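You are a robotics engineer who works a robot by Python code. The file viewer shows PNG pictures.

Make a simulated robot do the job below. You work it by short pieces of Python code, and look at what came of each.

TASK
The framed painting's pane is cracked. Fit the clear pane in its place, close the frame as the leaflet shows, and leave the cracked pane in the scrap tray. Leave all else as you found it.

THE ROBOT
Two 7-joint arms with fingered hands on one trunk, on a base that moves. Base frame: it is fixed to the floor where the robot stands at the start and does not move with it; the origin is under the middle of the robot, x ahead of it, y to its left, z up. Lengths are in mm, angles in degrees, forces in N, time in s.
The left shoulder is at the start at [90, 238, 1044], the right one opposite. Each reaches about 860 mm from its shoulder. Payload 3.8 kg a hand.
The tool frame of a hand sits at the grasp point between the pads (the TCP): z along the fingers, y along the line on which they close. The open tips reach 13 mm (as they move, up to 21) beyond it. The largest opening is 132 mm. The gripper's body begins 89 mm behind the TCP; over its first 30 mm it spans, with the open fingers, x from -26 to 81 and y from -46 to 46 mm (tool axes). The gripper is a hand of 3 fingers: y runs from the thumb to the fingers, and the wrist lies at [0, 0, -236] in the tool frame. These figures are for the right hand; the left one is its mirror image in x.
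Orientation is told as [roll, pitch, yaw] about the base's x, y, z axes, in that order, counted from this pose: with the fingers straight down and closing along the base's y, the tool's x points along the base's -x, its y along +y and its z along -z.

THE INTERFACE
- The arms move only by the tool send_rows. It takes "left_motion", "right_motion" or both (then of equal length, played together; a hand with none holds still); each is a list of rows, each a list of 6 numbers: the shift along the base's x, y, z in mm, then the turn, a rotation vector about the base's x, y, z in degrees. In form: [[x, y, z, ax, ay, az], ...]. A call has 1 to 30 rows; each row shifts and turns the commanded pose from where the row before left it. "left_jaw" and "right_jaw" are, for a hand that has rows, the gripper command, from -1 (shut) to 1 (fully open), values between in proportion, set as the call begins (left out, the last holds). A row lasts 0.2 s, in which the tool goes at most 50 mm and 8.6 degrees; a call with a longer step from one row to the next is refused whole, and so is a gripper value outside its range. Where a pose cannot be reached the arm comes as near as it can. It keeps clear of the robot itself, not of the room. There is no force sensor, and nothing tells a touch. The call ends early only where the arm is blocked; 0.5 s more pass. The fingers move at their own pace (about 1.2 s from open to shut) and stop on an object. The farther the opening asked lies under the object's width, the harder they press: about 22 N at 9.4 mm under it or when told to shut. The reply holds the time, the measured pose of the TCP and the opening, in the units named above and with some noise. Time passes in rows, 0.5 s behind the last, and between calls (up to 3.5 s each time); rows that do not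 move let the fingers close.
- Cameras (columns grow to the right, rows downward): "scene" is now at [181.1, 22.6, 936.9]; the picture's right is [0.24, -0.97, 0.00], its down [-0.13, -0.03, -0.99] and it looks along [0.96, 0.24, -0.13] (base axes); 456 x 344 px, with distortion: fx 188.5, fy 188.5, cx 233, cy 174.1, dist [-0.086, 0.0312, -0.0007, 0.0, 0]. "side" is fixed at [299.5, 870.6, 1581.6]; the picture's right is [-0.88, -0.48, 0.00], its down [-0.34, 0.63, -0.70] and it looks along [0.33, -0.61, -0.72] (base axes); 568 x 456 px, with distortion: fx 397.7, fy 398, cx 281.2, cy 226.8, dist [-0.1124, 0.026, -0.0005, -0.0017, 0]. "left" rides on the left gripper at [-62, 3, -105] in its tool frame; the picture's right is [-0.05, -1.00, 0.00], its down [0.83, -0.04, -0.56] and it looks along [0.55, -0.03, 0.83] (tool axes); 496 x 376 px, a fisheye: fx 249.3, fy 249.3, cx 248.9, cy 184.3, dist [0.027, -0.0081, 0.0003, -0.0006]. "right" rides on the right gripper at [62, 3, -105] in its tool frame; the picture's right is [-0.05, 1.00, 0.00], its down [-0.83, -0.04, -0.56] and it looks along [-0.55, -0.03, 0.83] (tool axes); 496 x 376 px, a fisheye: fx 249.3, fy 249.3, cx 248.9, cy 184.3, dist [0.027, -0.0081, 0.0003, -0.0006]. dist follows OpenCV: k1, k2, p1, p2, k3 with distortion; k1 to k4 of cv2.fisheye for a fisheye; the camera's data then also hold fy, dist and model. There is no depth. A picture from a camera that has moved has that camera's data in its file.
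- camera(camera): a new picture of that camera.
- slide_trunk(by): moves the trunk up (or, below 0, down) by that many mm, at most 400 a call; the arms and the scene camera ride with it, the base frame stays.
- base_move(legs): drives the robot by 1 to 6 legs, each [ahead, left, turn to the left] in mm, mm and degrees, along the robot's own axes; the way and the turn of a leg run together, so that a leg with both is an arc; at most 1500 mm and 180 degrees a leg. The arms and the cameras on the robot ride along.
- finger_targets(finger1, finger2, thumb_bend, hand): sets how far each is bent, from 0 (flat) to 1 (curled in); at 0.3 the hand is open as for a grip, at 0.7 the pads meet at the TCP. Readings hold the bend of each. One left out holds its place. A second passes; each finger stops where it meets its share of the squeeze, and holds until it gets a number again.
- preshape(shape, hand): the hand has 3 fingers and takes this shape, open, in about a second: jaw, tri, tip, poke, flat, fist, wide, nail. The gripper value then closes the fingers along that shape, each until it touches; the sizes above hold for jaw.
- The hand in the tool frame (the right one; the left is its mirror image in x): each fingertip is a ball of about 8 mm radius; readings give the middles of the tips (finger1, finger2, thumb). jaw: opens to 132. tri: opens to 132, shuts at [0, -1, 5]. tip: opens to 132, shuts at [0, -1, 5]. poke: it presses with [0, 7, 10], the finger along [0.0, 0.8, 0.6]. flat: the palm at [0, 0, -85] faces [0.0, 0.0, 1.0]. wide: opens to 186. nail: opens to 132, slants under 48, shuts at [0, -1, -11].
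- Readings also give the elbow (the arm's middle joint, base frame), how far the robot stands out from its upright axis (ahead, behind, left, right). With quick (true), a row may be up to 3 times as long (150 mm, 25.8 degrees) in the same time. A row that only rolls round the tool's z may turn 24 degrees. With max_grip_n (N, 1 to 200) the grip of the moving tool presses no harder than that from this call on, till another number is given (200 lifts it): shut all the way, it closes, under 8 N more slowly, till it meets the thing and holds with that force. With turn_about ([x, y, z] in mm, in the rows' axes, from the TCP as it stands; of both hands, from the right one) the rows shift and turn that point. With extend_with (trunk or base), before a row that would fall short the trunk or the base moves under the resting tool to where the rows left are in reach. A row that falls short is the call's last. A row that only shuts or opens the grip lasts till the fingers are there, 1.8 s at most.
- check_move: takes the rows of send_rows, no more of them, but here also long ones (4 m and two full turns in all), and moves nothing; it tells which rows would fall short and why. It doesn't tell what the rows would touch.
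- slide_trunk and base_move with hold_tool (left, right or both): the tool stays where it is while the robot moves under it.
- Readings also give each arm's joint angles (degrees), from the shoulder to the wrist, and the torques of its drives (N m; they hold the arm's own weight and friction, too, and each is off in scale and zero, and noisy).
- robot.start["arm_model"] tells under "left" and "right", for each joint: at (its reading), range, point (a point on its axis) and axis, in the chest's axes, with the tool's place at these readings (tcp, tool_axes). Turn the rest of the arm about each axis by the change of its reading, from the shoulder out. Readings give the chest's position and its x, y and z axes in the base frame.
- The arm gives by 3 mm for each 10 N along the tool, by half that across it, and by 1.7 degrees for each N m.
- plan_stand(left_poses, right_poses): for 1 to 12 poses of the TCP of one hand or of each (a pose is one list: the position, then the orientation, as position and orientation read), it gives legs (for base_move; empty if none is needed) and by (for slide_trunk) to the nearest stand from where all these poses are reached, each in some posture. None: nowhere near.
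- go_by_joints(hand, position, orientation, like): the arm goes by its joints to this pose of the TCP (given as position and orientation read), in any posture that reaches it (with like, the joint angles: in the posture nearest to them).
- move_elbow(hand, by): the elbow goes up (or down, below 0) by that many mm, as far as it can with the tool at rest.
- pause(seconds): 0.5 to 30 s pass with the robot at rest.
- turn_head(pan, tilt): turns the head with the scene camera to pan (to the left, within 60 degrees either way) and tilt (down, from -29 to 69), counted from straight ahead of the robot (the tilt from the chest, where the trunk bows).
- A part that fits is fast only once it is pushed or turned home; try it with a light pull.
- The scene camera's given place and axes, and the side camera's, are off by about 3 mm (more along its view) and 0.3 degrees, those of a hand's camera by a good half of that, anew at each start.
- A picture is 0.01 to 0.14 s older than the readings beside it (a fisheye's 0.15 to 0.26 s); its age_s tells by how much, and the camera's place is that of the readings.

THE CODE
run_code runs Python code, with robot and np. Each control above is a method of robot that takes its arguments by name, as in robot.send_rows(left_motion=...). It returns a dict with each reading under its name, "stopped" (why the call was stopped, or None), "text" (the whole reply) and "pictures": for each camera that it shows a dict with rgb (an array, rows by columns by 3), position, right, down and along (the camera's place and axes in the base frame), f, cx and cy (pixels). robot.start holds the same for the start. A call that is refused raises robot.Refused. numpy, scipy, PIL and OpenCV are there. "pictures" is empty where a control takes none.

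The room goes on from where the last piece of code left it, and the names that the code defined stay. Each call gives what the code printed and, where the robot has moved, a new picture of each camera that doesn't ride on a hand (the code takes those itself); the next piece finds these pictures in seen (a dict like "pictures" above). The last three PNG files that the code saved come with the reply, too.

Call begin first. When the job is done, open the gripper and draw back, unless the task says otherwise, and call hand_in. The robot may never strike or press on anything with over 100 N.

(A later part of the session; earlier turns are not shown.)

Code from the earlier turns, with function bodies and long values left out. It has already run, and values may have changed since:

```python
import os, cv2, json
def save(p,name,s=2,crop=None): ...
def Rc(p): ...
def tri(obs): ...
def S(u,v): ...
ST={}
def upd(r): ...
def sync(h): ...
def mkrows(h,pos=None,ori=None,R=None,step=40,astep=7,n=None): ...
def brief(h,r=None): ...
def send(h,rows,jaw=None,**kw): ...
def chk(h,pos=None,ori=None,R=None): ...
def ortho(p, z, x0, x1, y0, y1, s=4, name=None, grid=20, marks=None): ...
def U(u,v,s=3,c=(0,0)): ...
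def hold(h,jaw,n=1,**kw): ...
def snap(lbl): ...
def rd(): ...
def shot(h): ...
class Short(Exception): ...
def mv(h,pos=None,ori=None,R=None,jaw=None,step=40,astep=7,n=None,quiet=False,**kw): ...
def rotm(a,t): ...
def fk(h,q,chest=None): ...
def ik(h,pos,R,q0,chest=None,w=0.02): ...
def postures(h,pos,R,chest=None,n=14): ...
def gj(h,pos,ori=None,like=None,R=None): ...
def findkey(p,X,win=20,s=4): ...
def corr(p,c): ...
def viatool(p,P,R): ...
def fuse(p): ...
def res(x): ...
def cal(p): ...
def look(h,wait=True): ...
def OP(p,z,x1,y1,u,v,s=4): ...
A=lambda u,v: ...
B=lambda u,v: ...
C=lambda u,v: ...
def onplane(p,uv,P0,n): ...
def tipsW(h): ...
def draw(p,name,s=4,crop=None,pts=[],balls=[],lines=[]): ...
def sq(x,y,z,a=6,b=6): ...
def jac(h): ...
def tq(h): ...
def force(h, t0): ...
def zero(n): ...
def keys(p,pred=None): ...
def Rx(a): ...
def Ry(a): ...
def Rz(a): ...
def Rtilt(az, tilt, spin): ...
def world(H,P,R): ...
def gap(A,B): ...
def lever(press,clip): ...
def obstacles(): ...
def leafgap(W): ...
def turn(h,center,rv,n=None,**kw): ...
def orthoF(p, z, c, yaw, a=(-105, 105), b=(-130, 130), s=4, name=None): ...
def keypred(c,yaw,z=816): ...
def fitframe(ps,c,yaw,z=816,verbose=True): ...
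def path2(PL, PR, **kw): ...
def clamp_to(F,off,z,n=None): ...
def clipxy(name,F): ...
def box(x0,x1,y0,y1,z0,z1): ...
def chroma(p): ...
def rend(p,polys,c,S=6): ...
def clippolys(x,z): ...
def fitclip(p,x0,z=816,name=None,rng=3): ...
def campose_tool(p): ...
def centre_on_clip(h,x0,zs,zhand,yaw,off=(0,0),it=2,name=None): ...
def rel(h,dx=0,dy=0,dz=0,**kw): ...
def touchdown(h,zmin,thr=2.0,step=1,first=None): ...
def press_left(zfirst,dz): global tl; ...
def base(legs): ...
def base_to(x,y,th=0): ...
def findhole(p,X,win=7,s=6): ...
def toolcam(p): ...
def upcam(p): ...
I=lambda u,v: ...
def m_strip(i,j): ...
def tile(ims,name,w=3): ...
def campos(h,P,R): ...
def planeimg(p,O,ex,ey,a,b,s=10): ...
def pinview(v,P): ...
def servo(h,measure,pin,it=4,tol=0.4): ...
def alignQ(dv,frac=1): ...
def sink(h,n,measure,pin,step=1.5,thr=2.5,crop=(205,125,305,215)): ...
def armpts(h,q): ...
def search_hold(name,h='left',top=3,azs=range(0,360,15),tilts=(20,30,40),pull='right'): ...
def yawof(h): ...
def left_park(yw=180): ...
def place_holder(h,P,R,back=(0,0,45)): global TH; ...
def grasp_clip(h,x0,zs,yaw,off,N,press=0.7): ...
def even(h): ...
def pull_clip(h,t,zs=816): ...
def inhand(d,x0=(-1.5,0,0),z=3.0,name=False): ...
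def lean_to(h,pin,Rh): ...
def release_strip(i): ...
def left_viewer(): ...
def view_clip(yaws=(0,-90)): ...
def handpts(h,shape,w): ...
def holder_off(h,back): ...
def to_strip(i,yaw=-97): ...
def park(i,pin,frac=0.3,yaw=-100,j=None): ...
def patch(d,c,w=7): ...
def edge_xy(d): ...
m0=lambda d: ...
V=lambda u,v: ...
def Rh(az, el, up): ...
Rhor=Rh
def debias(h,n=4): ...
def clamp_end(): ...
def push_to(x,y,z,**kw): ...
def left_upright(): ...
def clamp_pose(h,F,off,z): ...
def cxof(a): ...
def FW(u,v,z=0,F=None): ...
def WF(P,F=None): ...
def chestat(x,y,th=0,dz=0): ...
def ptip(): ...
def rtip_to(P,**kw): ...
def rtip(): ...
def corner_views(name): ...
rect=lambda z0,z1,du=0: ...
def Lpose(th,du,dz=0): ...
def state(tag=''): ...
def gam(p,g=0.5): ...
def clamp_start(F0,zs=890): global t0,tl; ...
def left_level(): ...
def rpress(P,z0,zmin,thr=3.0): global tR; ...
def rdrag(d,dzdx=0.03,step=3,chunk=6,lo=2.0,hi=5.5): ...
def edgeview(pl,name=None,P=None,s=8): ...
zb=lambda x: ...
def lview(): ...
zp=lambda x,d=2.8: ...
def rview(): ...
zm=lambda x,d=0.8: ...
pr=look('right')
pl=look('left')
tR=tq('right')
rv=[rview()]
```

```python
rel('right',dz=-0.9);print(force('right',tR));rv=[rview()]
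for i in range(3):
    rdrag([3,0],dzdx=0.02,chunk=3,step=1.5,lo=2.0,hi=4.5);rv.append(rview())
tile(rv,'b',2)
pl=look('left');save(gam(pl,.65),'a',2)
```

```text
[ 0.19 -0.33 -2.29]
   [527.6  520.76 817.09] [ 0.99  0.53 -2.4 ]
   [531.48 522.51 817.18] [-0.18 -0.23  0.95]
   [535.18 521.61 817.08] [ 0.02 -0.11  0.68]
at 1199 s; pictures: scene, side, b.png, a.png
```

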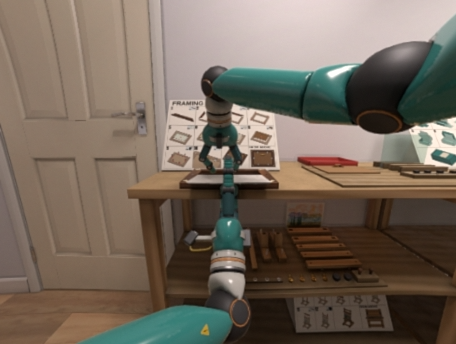

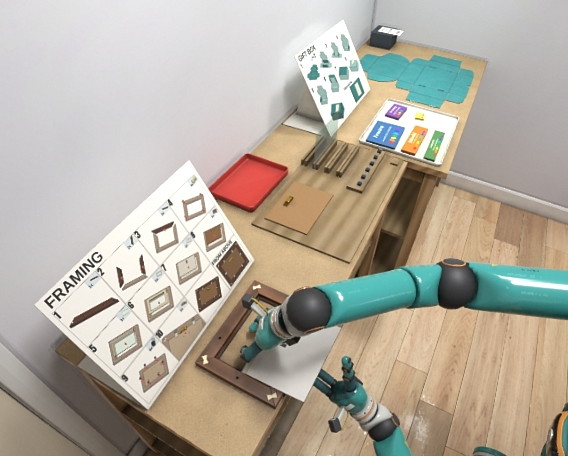

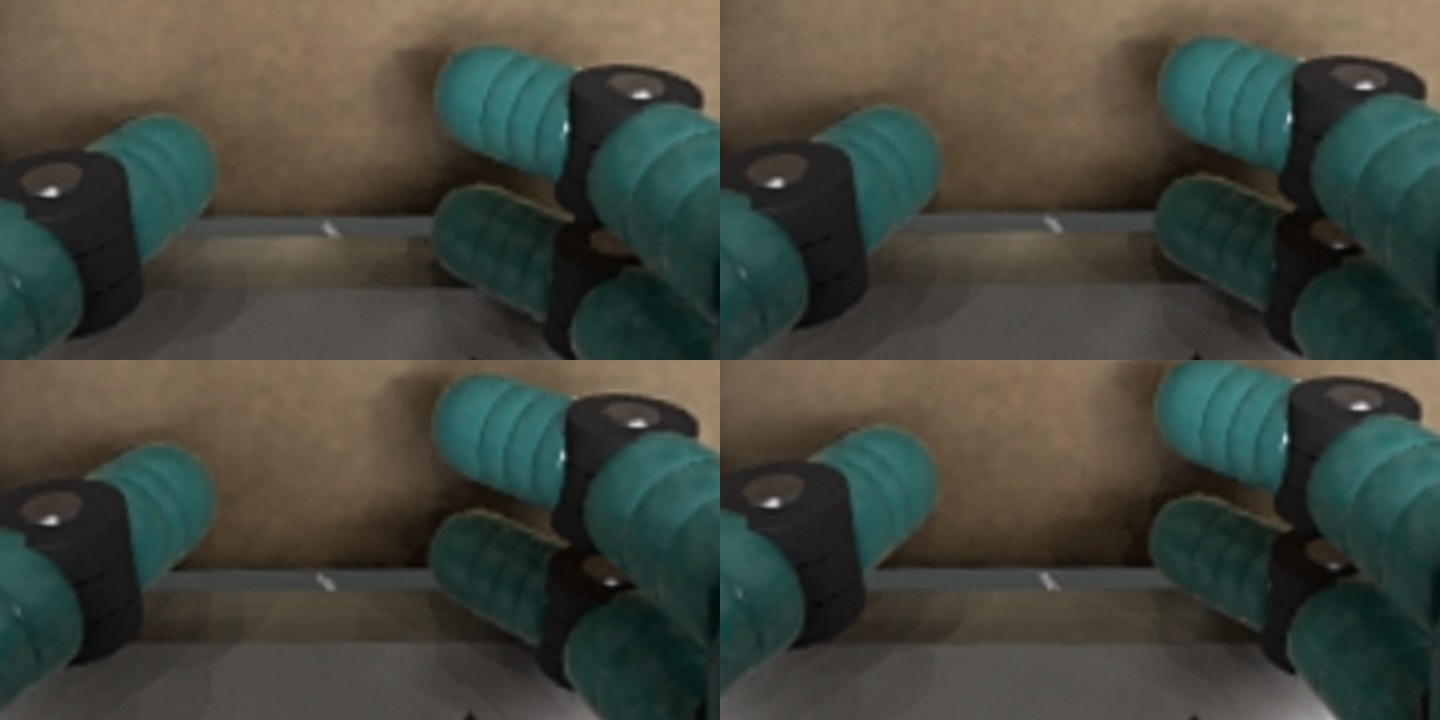

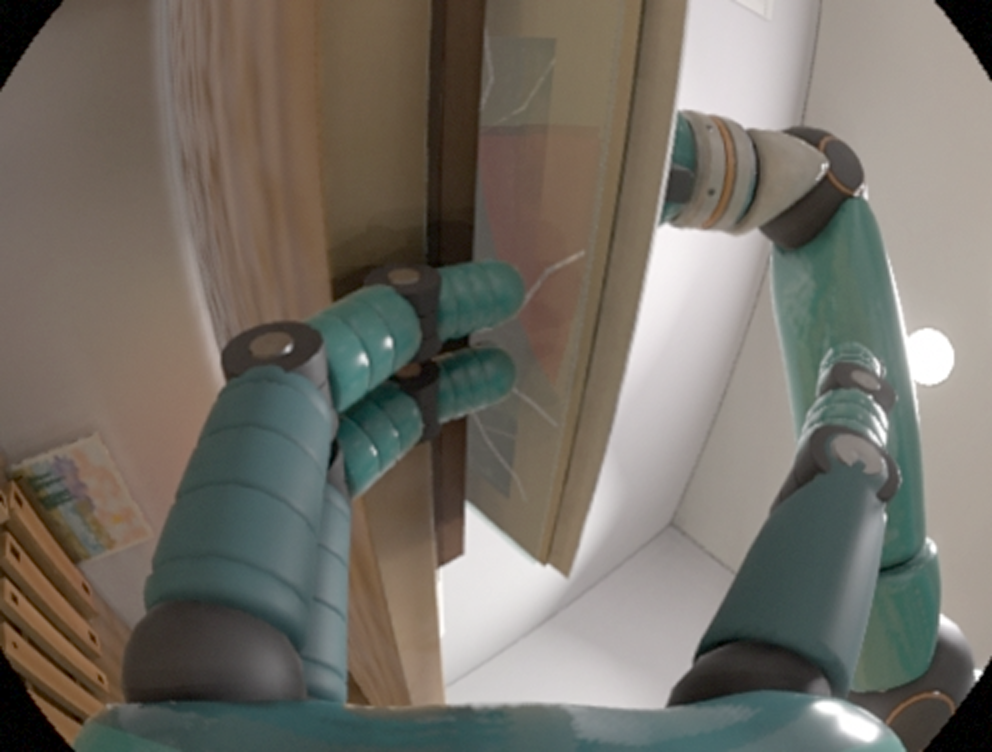

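```python
zh=lambda x,d=1.0:817.0+d+(528.5-x)*0.165
rtip_to([534,521.6,821],step=2);rtip_to([532,521.6,zh(530)],step=2);tR=tq('right')
def rview():
    pr=look('right',False);return ortho(pr,811,490,550,480,600,6,None,0)
rv=[rview()]
for x in(528,525.5,523):
    rtip_to([x,521.6,zh(x)],step=1.5);print(x,'%.1f'%zh(x),rtip(),force('right',tR));rv.append(rview())
tile(rv,'b',2)
```

```text
528 818.1 [528.5  521.51 817.97] [ 0.4  -1.02 -0.04]
525.5 818.5 [525.5  521.21 820.17] [-0.59 -1.3  -0.16]
523 818.9 [523.74 521.2  819.77] [-0.31 -1.12 -0.5 ]
at 1203 s; pictures: scene, side, b.png
```

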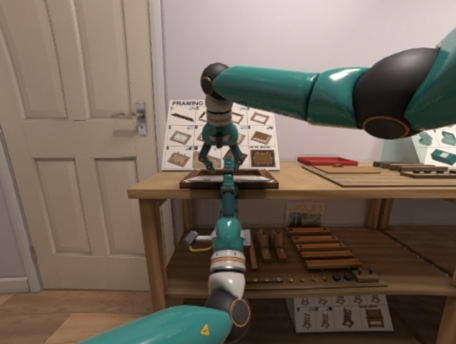

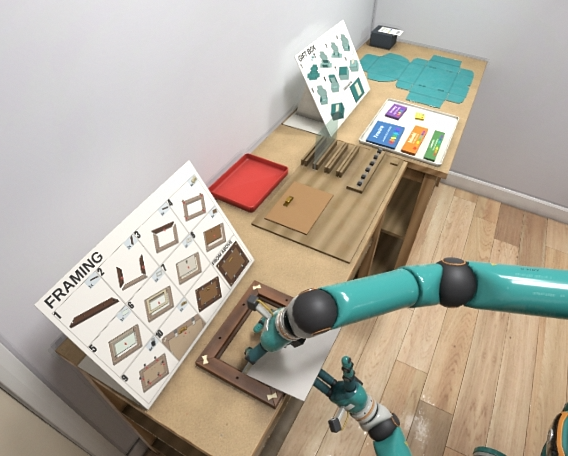

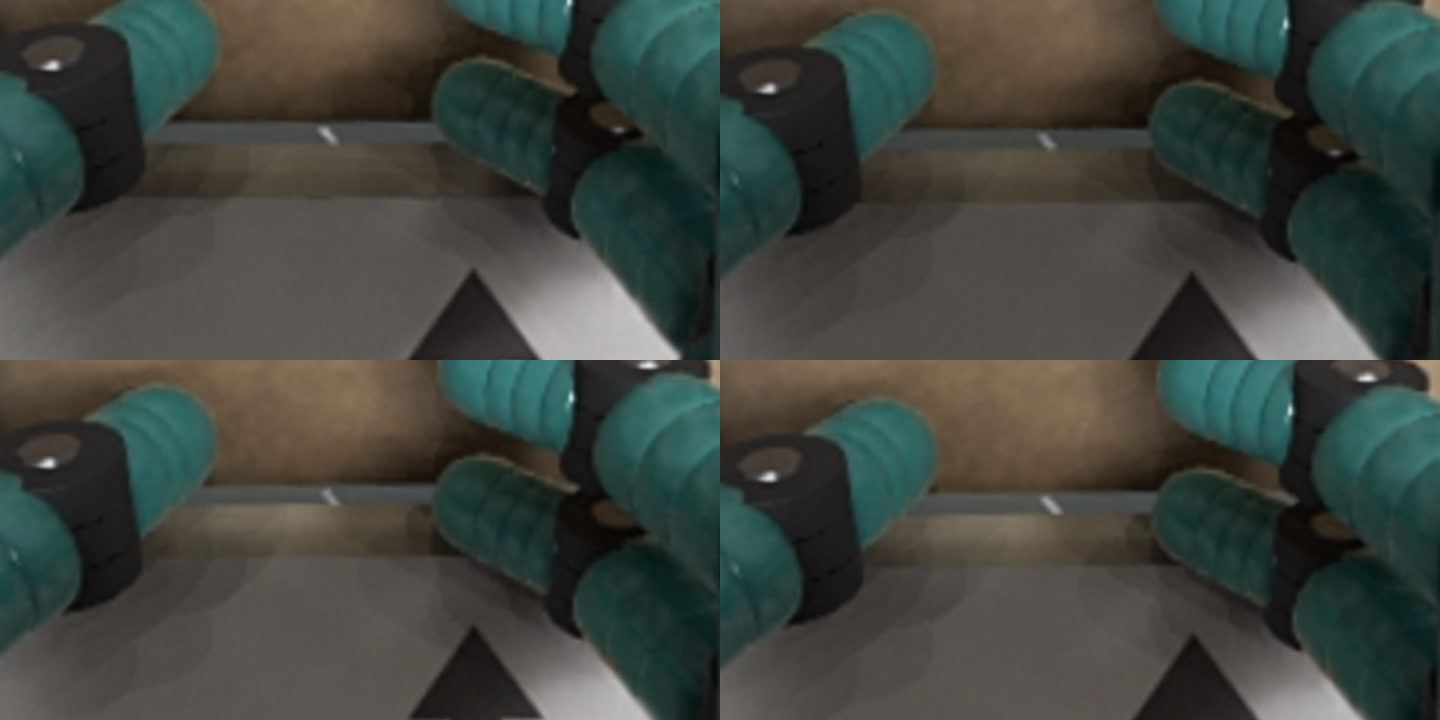

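```python
def edges(y0=535,y1=560,x0=495,x1=545):
    pr=look('right',False);o=ortho(pr,809,x0,x1,y0,y1,8,None,0).astype(float)
    prof=np.median(o,axis=1);g=np.linalg.norm(np.gradient(cv2.GaussianBlur(prof[:,None,:],(1,5),1.2)[:,0],axis=0),axis=1)
    from scipy.signal import find_peaks
    pk,_=find_peaks(g,height=0.8,distance=12);pk=pk[np.argsort(-g[pk])[:4]]
    return sorted([(round(x1-(i+.5)/8,1),round(g[i],1)) for i in pk],reverse=True)
print(edges());rv=[rview()]
for x in(520.5,518):
    rtip_to([x,521.6,zh(x,0.8)],step=1.5);print(x,'%.1f'%zh(x,.8),rtip(),force('right',tR),edges());rv.append(rview())
tile(rv,'b',2)
```

```text
[(np.float64(529.6), np.float64(2.0)), (np.float64(527.7), np.float64(5.9)), (np.float64(524.2), np.float64(7.3)), (np.float64(519.4), np.float64(2.1))]
520.5 819.1 [520.92 521.19 819.6 ] [-0.11 -0.96 -0.62] [(np.float64(526.1), np.float64(5.0)), (np.float64(520.6), np.float64(5.8)), (np.float64(516.3), np.float64(1.9)), (np.float64(511.8), np.float64(2.4))]
518 819.5 [520.32 520.09 819.7 ] [-0.46 -1.28 -0.49] [(np.float64(527.2), np.float64(5.1)), (np.float64(519.2), np.float64(5.0)), (np.float64(515.3), np.float64(2.1)), (np.float64(511.2), np.float64(2.0))]
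at 1204 s; pictures: scene, side, b.png
```

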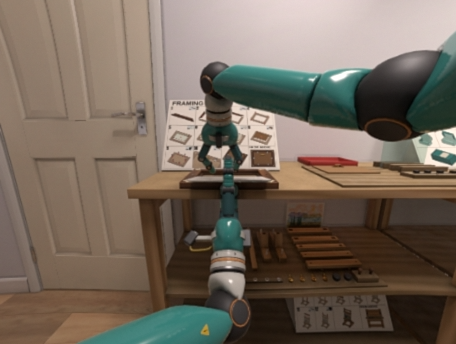

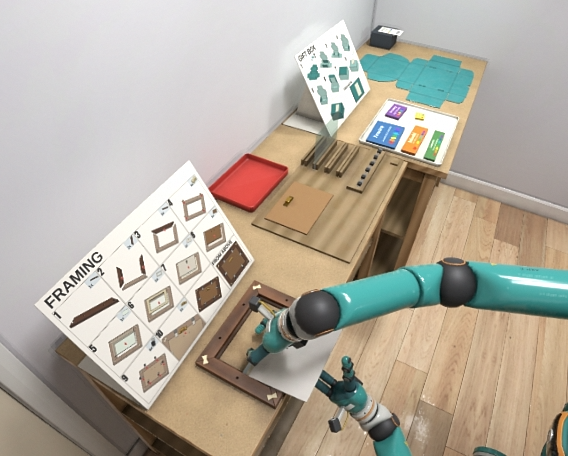

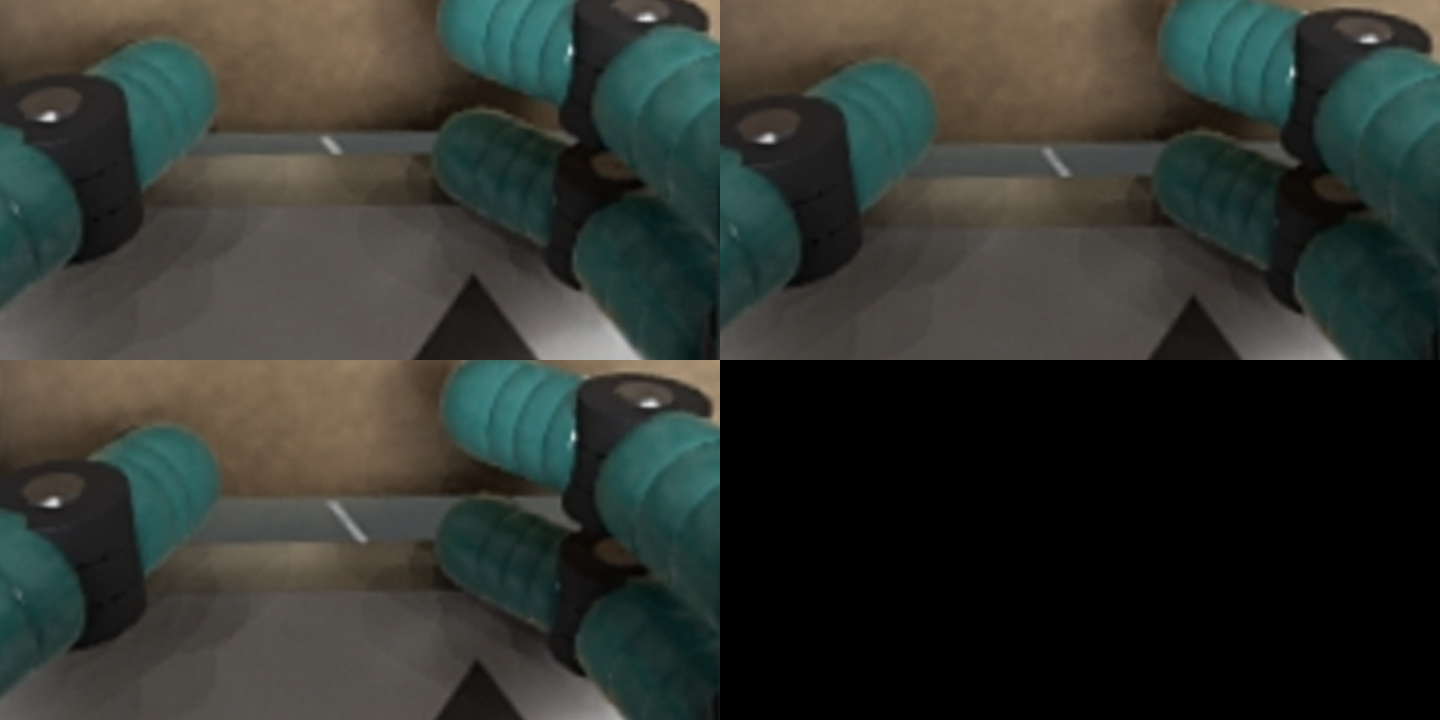

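```python
rv=[]
for x in(514,510,506.5,503):
    rtip_to([x,521.6,zh(x,0.6)],step=1.5);print(x,'%.1f'%zh(x,.6),rtip(),force('right',tR),[e[0] for e in edges(x0=480)]);rv.append(rview())
tile(rv,'b',2)
pl=look('left');save(gam(pl,.65),'a',2)
```

```text
514 820.0 [514.6  519.71 821.37] [-0.16 -1.04 -0.53] [np.float64(526.2), np.float64(514.3), np.float64(510.3), np.float64(506.3)]
510 820.7 [511.68 521.4  822.4 ] [-0.73  0.08 -1.02] [np.float64(525.4), np.float64(511.4), np.float64(508.3), np.float64(503.2)]
506.5 821.2 [506.8  520.21 822.97] [-0.08 -0.95 -0.7 ] [np.float64(524.9), np.float64(506.8), np.float64(501.8), np.float64(498.9)]
503 821.8 [504.58 521.1  822.8 ] [-1.02 -0.01 -0.74] [np.float64(524.6), np.float64(504.6), np.float64(499.4), np.float64(496.6)]
at 1208 s; pictures: scene, side, b.png, a.png
```

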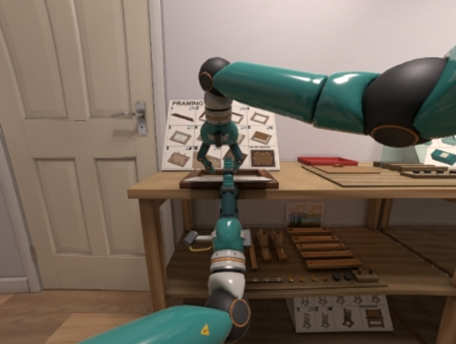

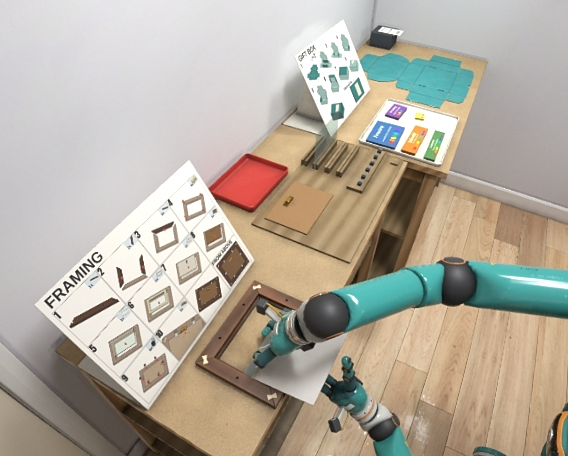

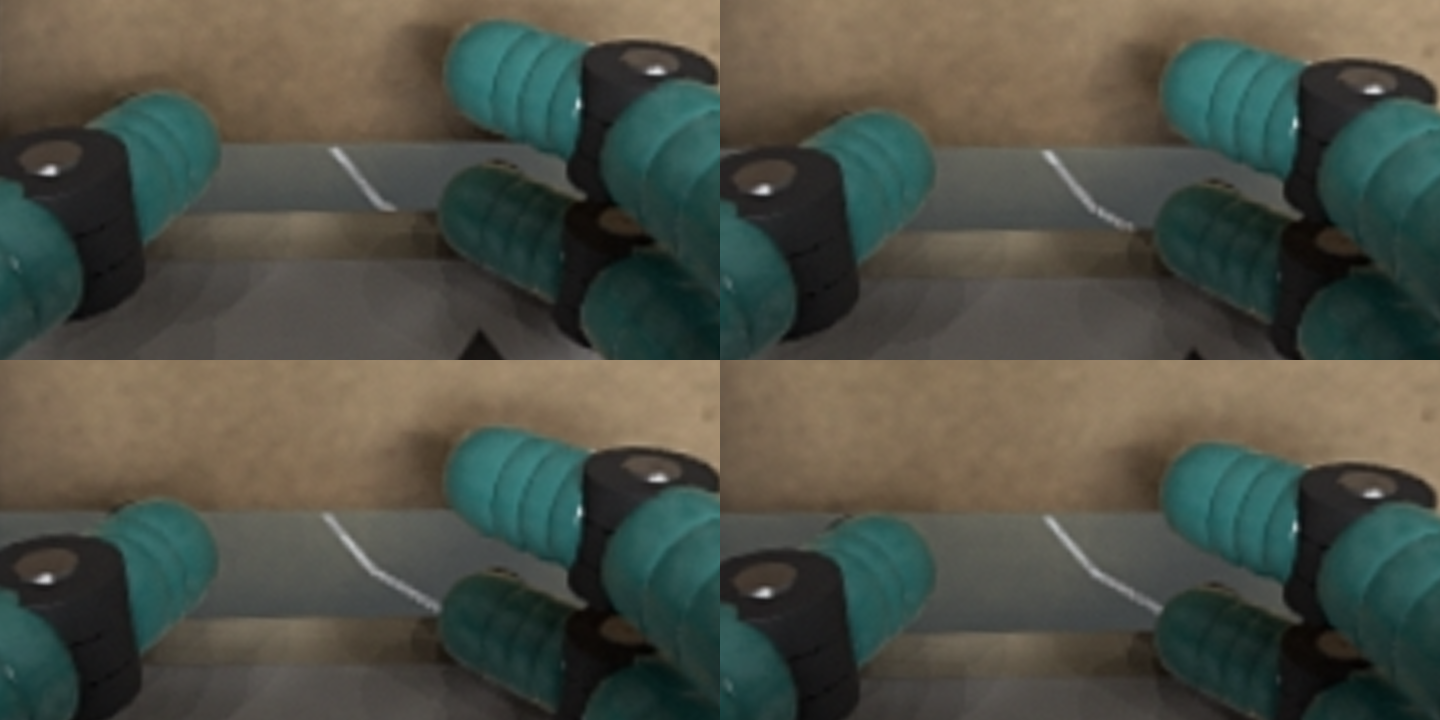

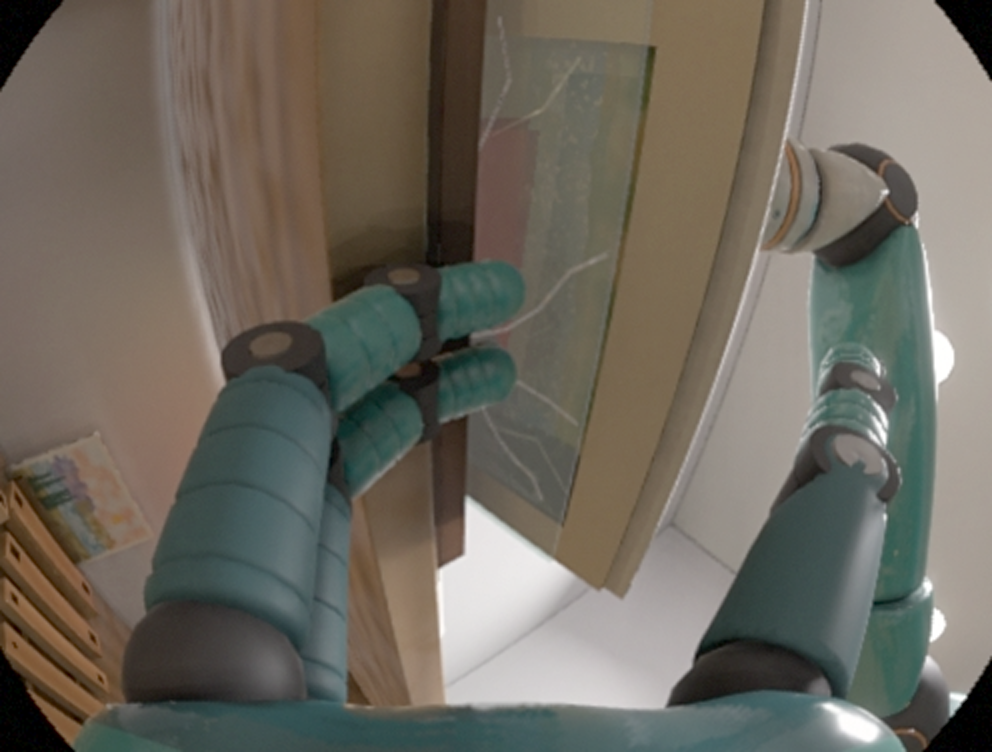

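```python
rtip_to([508,521.6,zh(508,0.6)],step=2);tR=tq('right')
for d in(0,-.6,-1.2,-1.8):
    rtip_to([508,521.6,zh(508,d)]);f=force('right',tR);print(rtip(),f)
    if f[2]<-1.8:break
mv('left',[345,521.4,800],quiet=True,step=20)
mv('left',[335,521.4,830],R=Rhor(0,10,-1),quiet=True,jaw=0.0);rd()
mv('left',[335,521.4,840],R=Rhor(0,-10,-1),quiet=True);print(ST['left_joint angles'],ST['left_fingertips'],ST['left_width'])
pl=look('left')
zb=lambda x:816+(463.5-x)*11/(524.6-463.5)
L=[[[x,431.5,zb(x)+d],[x,611.5,zb(x)+d]] for x,d in((396.5,0),(376.8,2),(369,5.8))]+[[[435.5,403,816],[435.5,640,816]],[[431.3,380,800.5],[431.3,660,800.5]]]
draw(gam(pl,.65),'a',3,lines=L);print(zb(386)+4)
```

```text
[508.8  519.91 821.47] [-0.01 -0.87 -0.67]
[508.68 521.6  820.  ] [ 0.46  0.33 -1.22]
[508.98 520.4  820.6 ] [-0.2   0.19 -1.08]
[508.98 520.4  820.5 ] [ 0.16  0.57 -2.7 ]
[30.4, -9.0, -34.9, 121.7, -55.1, -59.1, -146.2] [[-12.9, 40.9, 5.1], [11.9, 41.0, 5.2], [0.5, -41.0, 3.7]] 66.3
833.9525368248773
at 1216 s; pictures: scene, side, a.png
```

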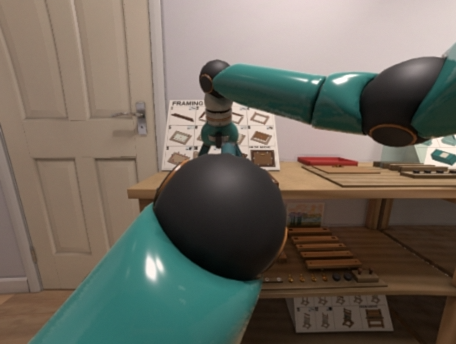

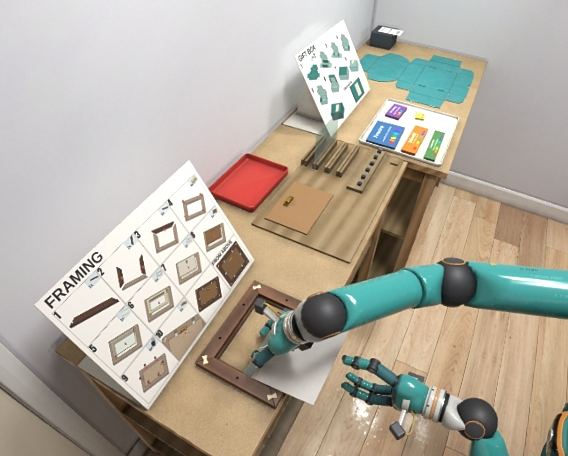

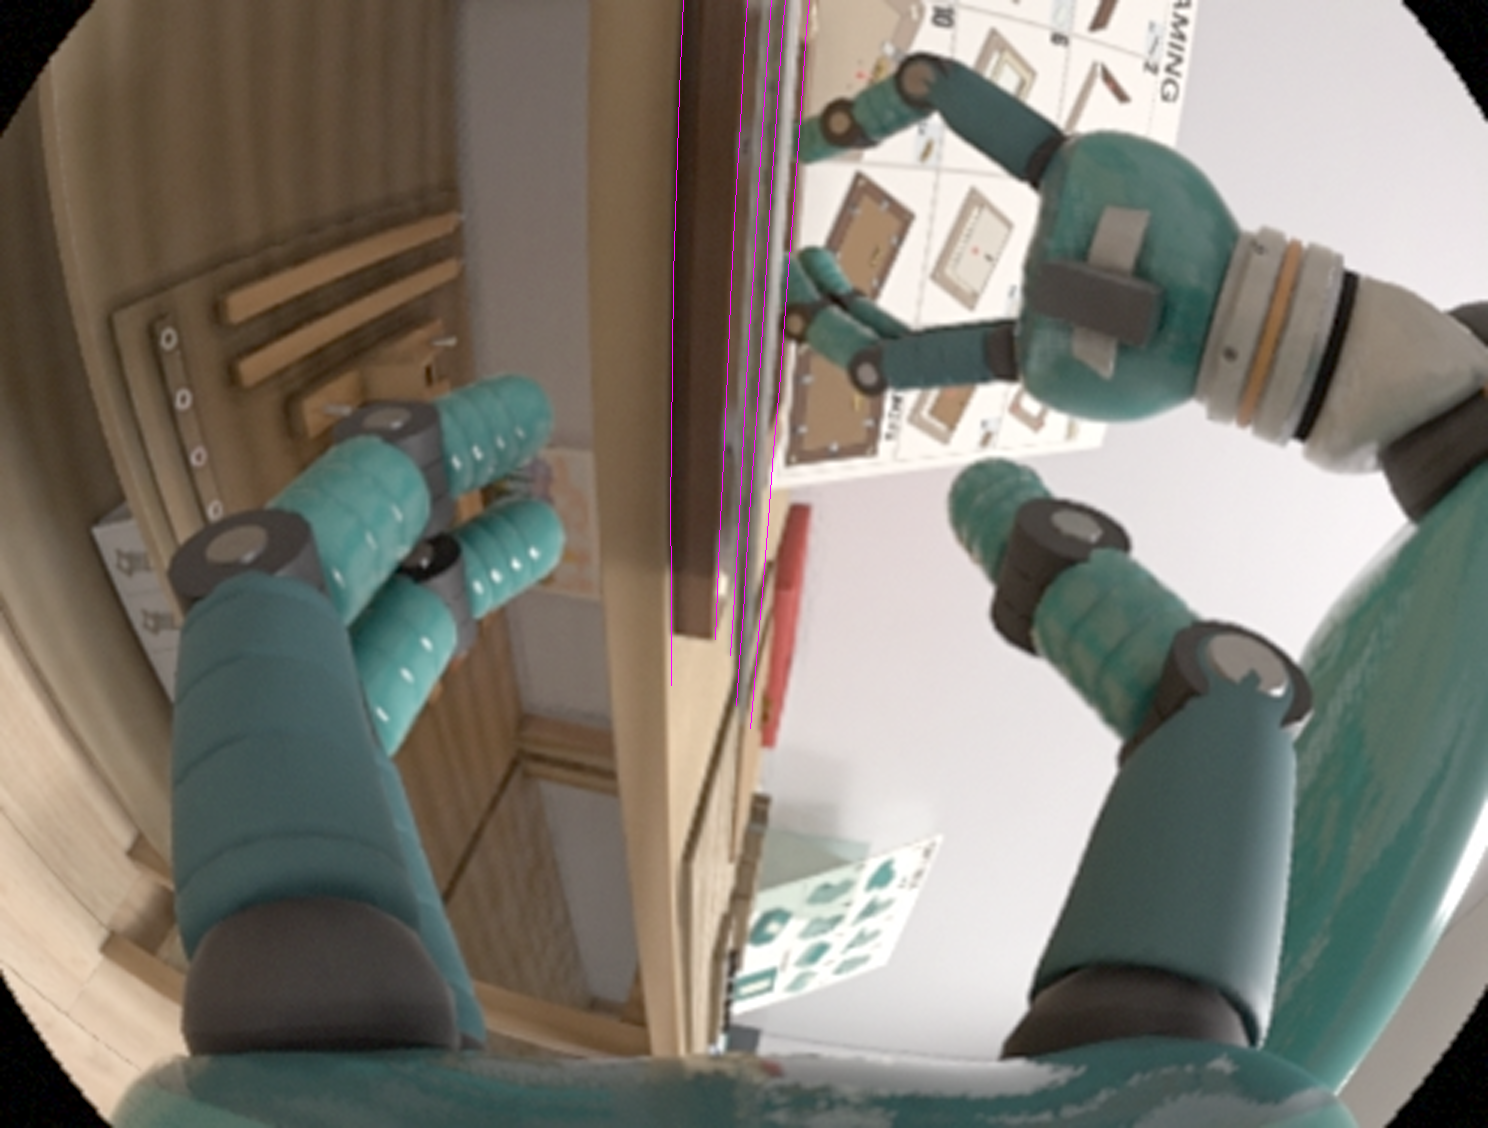

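```python
RP=Rhor(0,-10,-1)
mv('left',[345,521.5,840.3],R=RP,quiet=True,jaw=-0.6);debias('left');mv('left',[345,521.5,840.3],quiet=True)
mv('left',[381.3,521.5,833.8],step=8);hold('left',-0.78,1)
pl=look('left');print(ST['left_fingertips'],ST['left_width'],tipsW('left'))
draw(gam(pl,.65),'a',6,(170,70,340,260),balls=list(tipsW('left')))
```

```text
left bias [-0.92 -0.05  0.2 ]
left pos [382.0, 521.9, 832.6] ori [-79.9, 0.2, 89.9] w 25.8 err [ 0.7  0.4 -1.2] stop None
[[-12.0, 15.0, 5.0], [12.0, 14.6, 5.4], [-0.3, -15.4, 5.0]] 14.2 [[384.11 533.84 816.81]
 [384.53 509.84 817.22]
 [389.42 522.24 846.78]]
at 1222 s; pictures: scene, side, a.png
```

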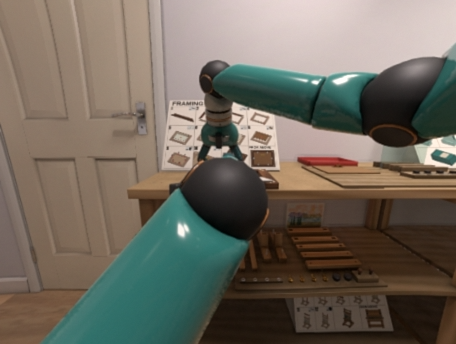

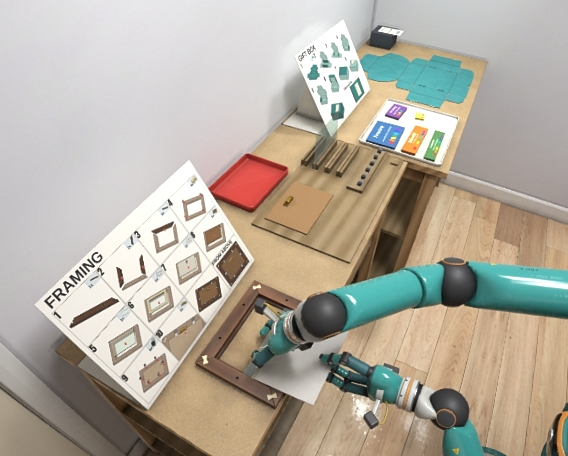

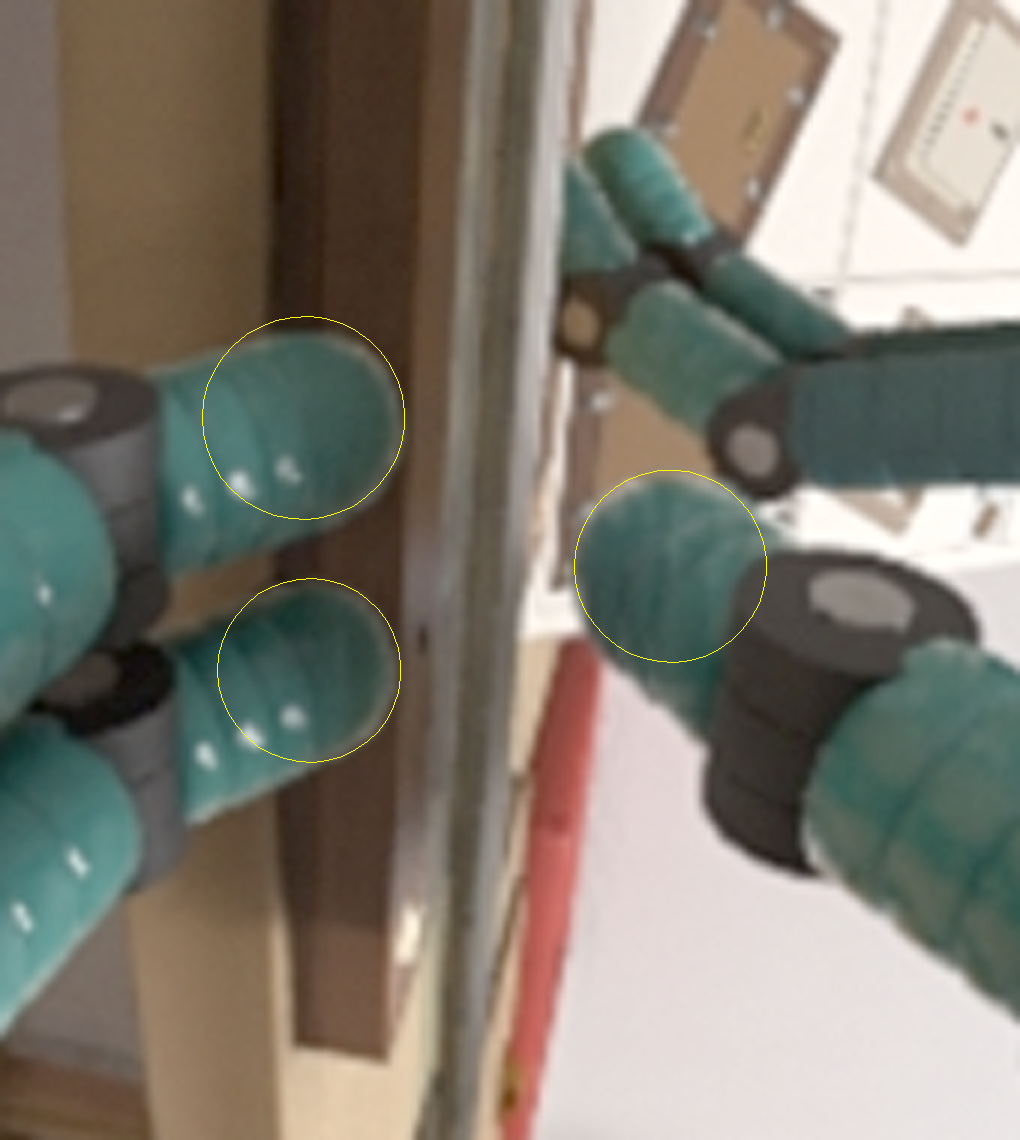

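```python
rel('left',dz=0.6)
hold('left',-1,2,max_grip_n=15)
pl=look('left');print(ST['left_fingertips'],ST['left_width']);i0=draw(gam(pl,.65),None,5,(190,70,320,260))
rel('left',dx=-5,dz=3,step=2);rel('left',dx=-3,dz=10,step=3)
pl=look('left');print(ST['left_fingertips'],ST['left_width']);i1=draw(gam(pl,.65),None,5,(190,70,320,260))
tile([i0,i1],'a',2);pr=look('right',False);save(pr,'b')
```

```text
[[-11.9, 6.6, 5.2], [12.3, 6.1, 4.7], [0.3, -8.4, 4.4]] 0.1
[[-11.9, 6.6, 5.2], [12.3, 6.1, 4.7], [0.3, -8.4, 4.4]] 0.1
at 1227 s; pictures: scene, side, a.png, b.png
```

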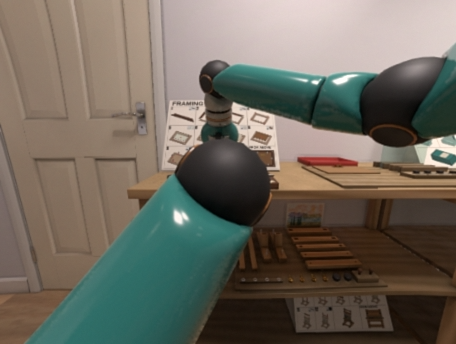

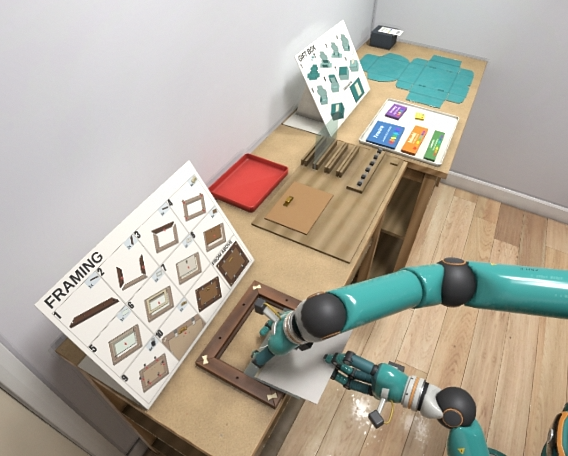

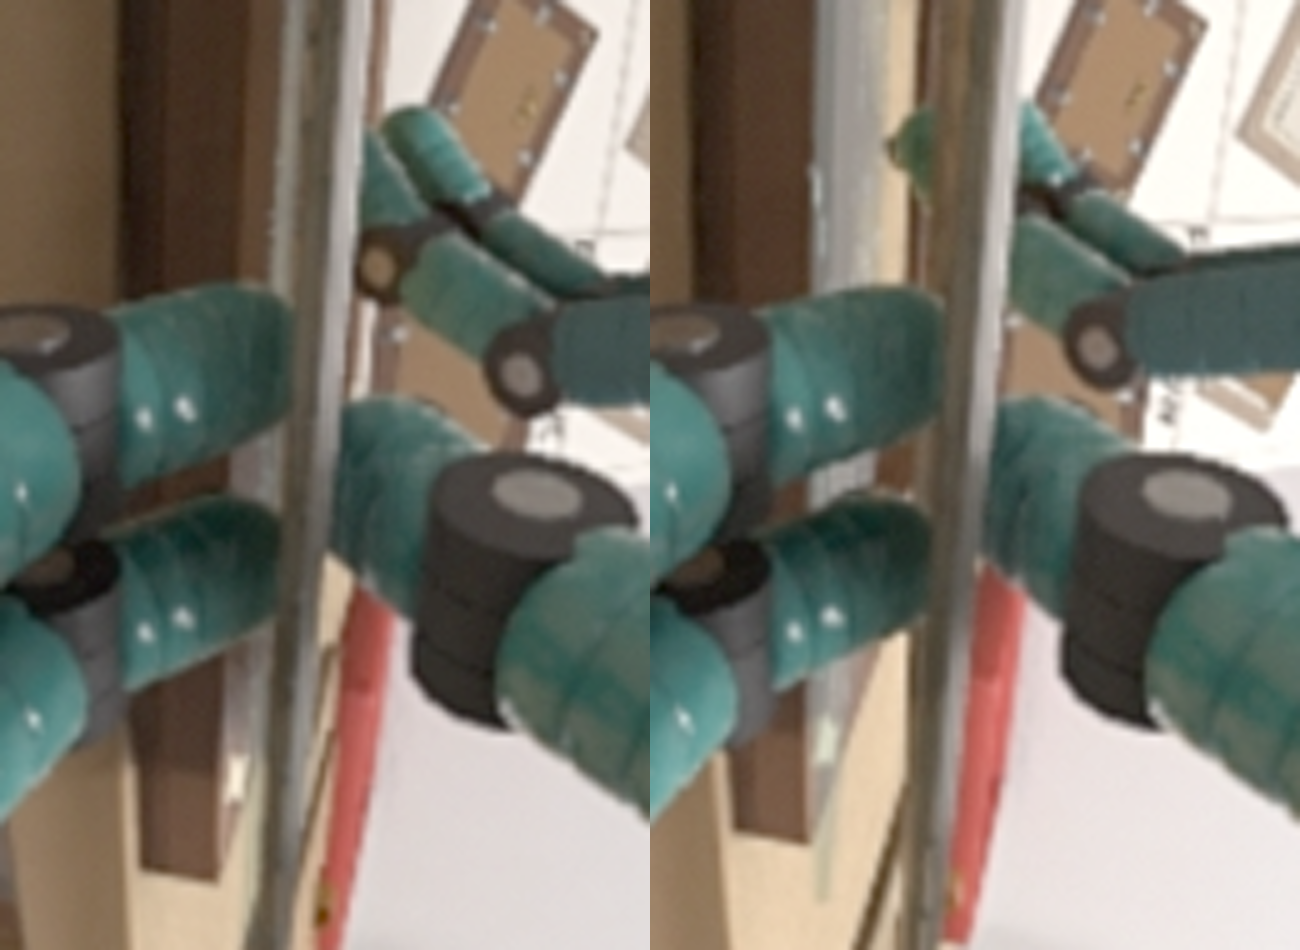

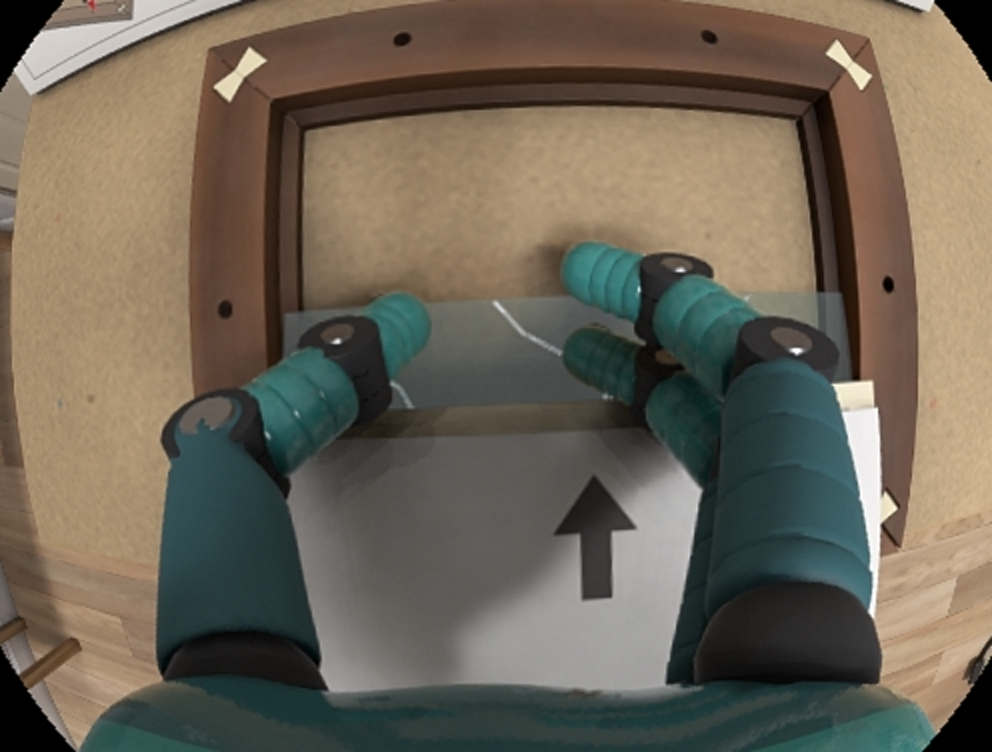

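```python
rel('left',dx=-30,dz=12,step=10)
rv=[rview()]
rel('right',dz=-0.5)
rdrag([12,0],dzdx=0.03,chunk=4,step=2,lo=2.0,hi=4.5);rv.append(rview());print([e[0] for e in edges(x0=500,x1=550)])
tile(rv,'b',2)
```

```text
[512.13 520.19 819.67] [ 1.35  0.64 -3.63]
   [514.73 520.79 820.87] [ 1.31  0.53 -3.54]
   [520.76 519.69 819.64] [ 0.05 -0.12 -0.28]
[np.float64(535.7), np.float64(532.4), np.float64(528.4), np.float64(526.4)]
at 1231 s; pictures: scene, side, b.png
```

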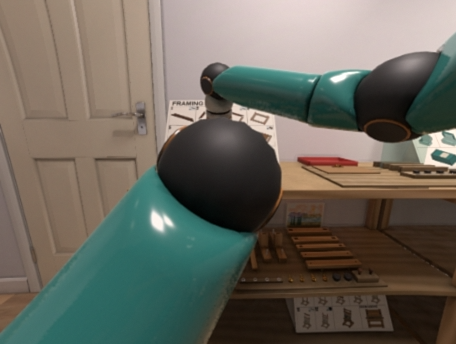

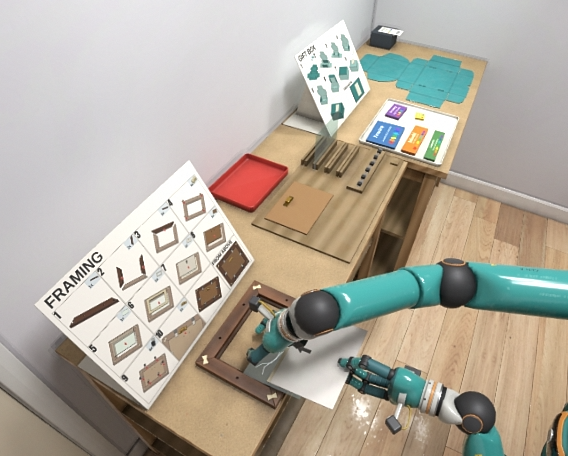

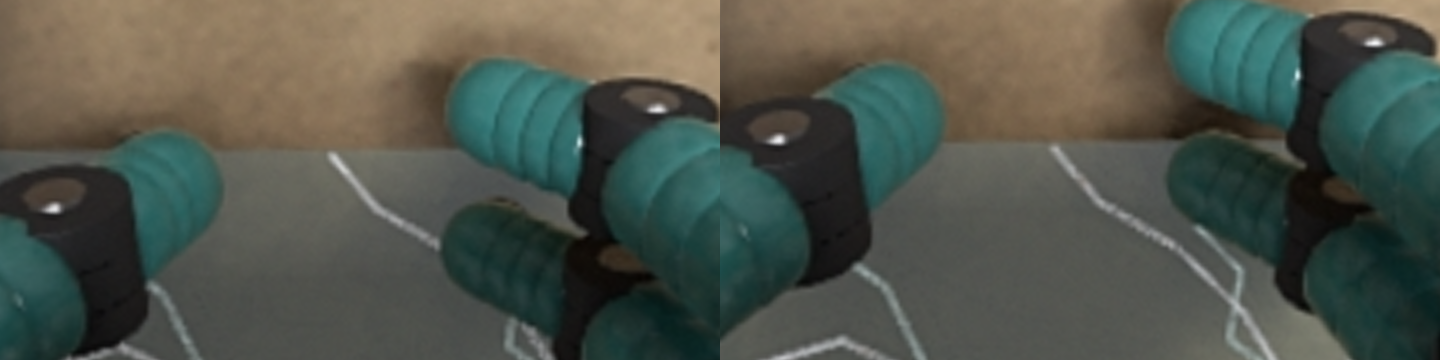

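```python
rel('right',dz=16,step=2);rel('right',dz=70,dx=-10)
hold('right',0.5,1)
pr=look('right');save(pr,'a');pl=look('left',False);save(pl,'b')
```

```text
at 1236 s; pictures: scene, side, a.png, b.png
```

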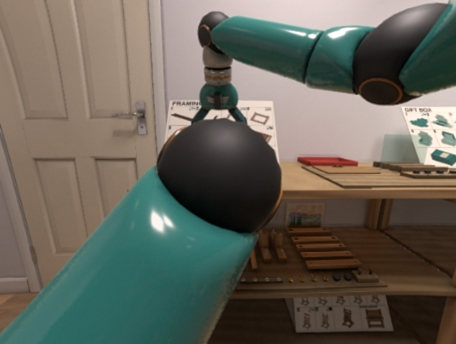

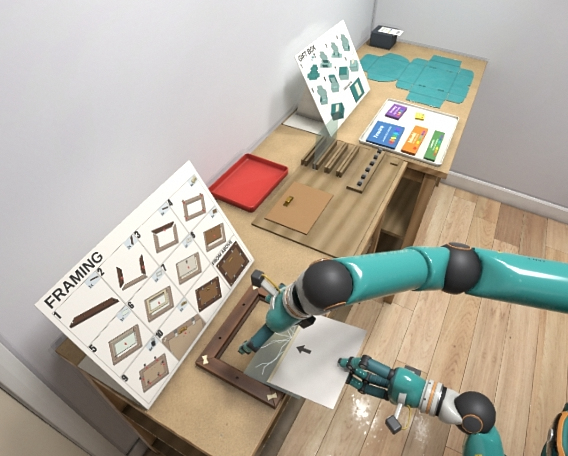

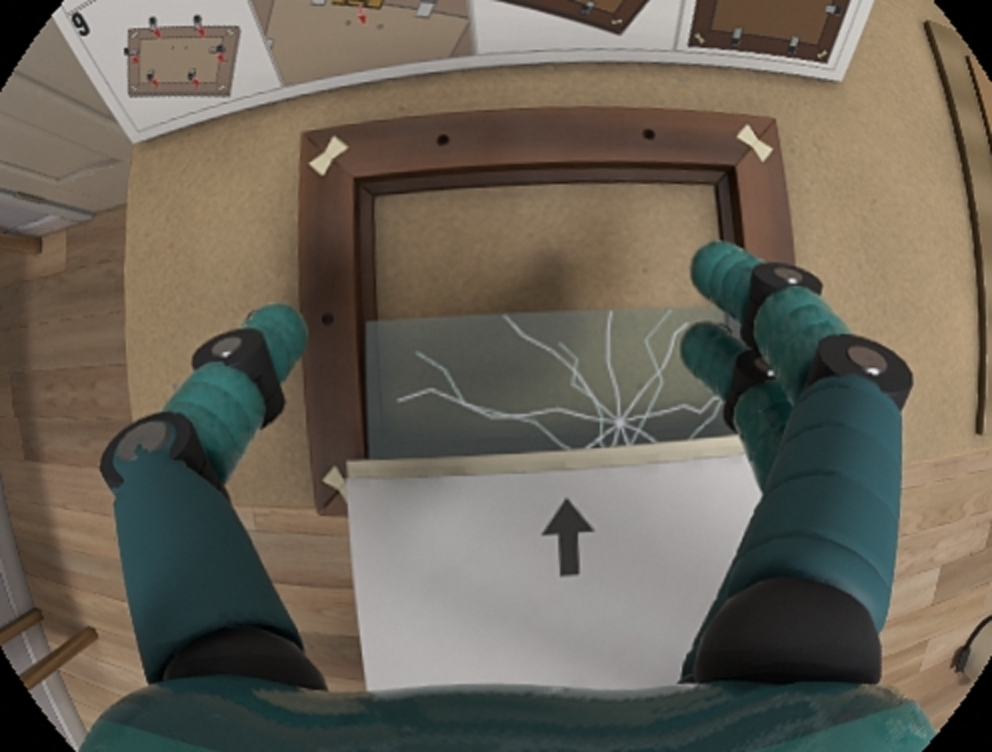

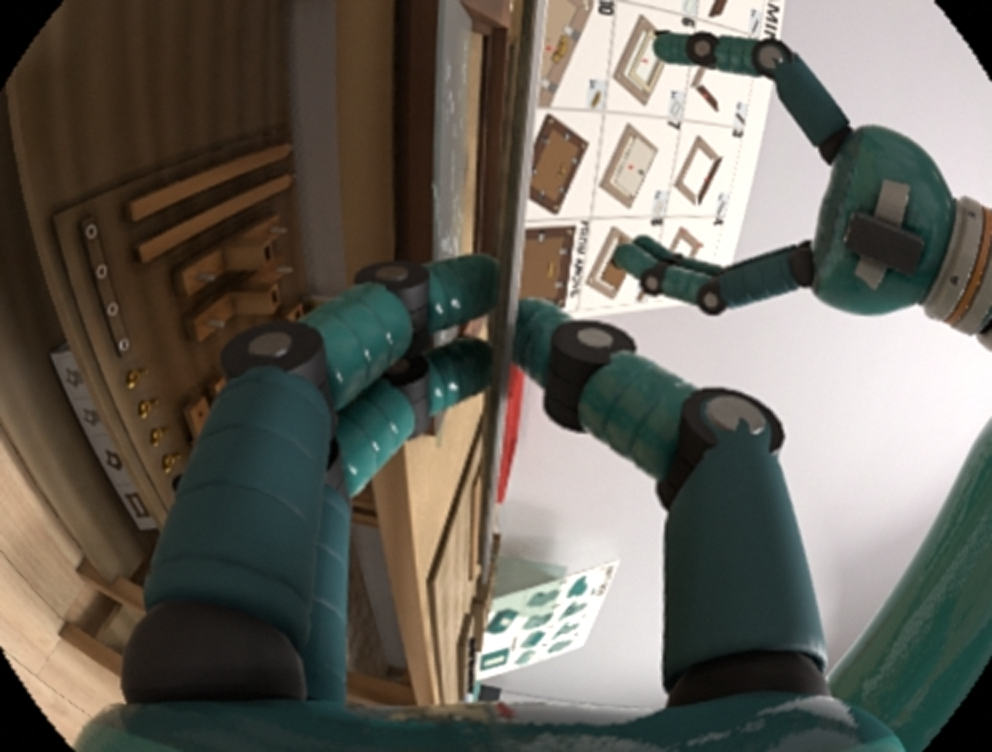

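```python
mv('left',[360,560,870],R=Rhor(0,-2,-1),quiet=True,step=15,astep=3)
mv('right',[500,480,960],quiet=True)
base_to(-180,85,0)
mv('left',[400,125,850],R=Rhor(0,-2,-1),step=15);print(ST['left_joint angles'])
mv('right',[520,110,935],quiet=True)
pr=look('right');save(pr,'a');pl=look('left',False);save(pl,'b')
```

```text
[-178.2, 86.7, 0.6] None []
left pos [401.3, 124.9, 850.5] ori [-87.8, 0.1, 90.2] w 0.1 err [ 1.3 -0.1  0.5] stop None
[38.2, -0.3, -28.2, 115.3, -52.5, -51.5, -137.0]
at 1245 s; pictures: scene, side, a.png, b.png
```

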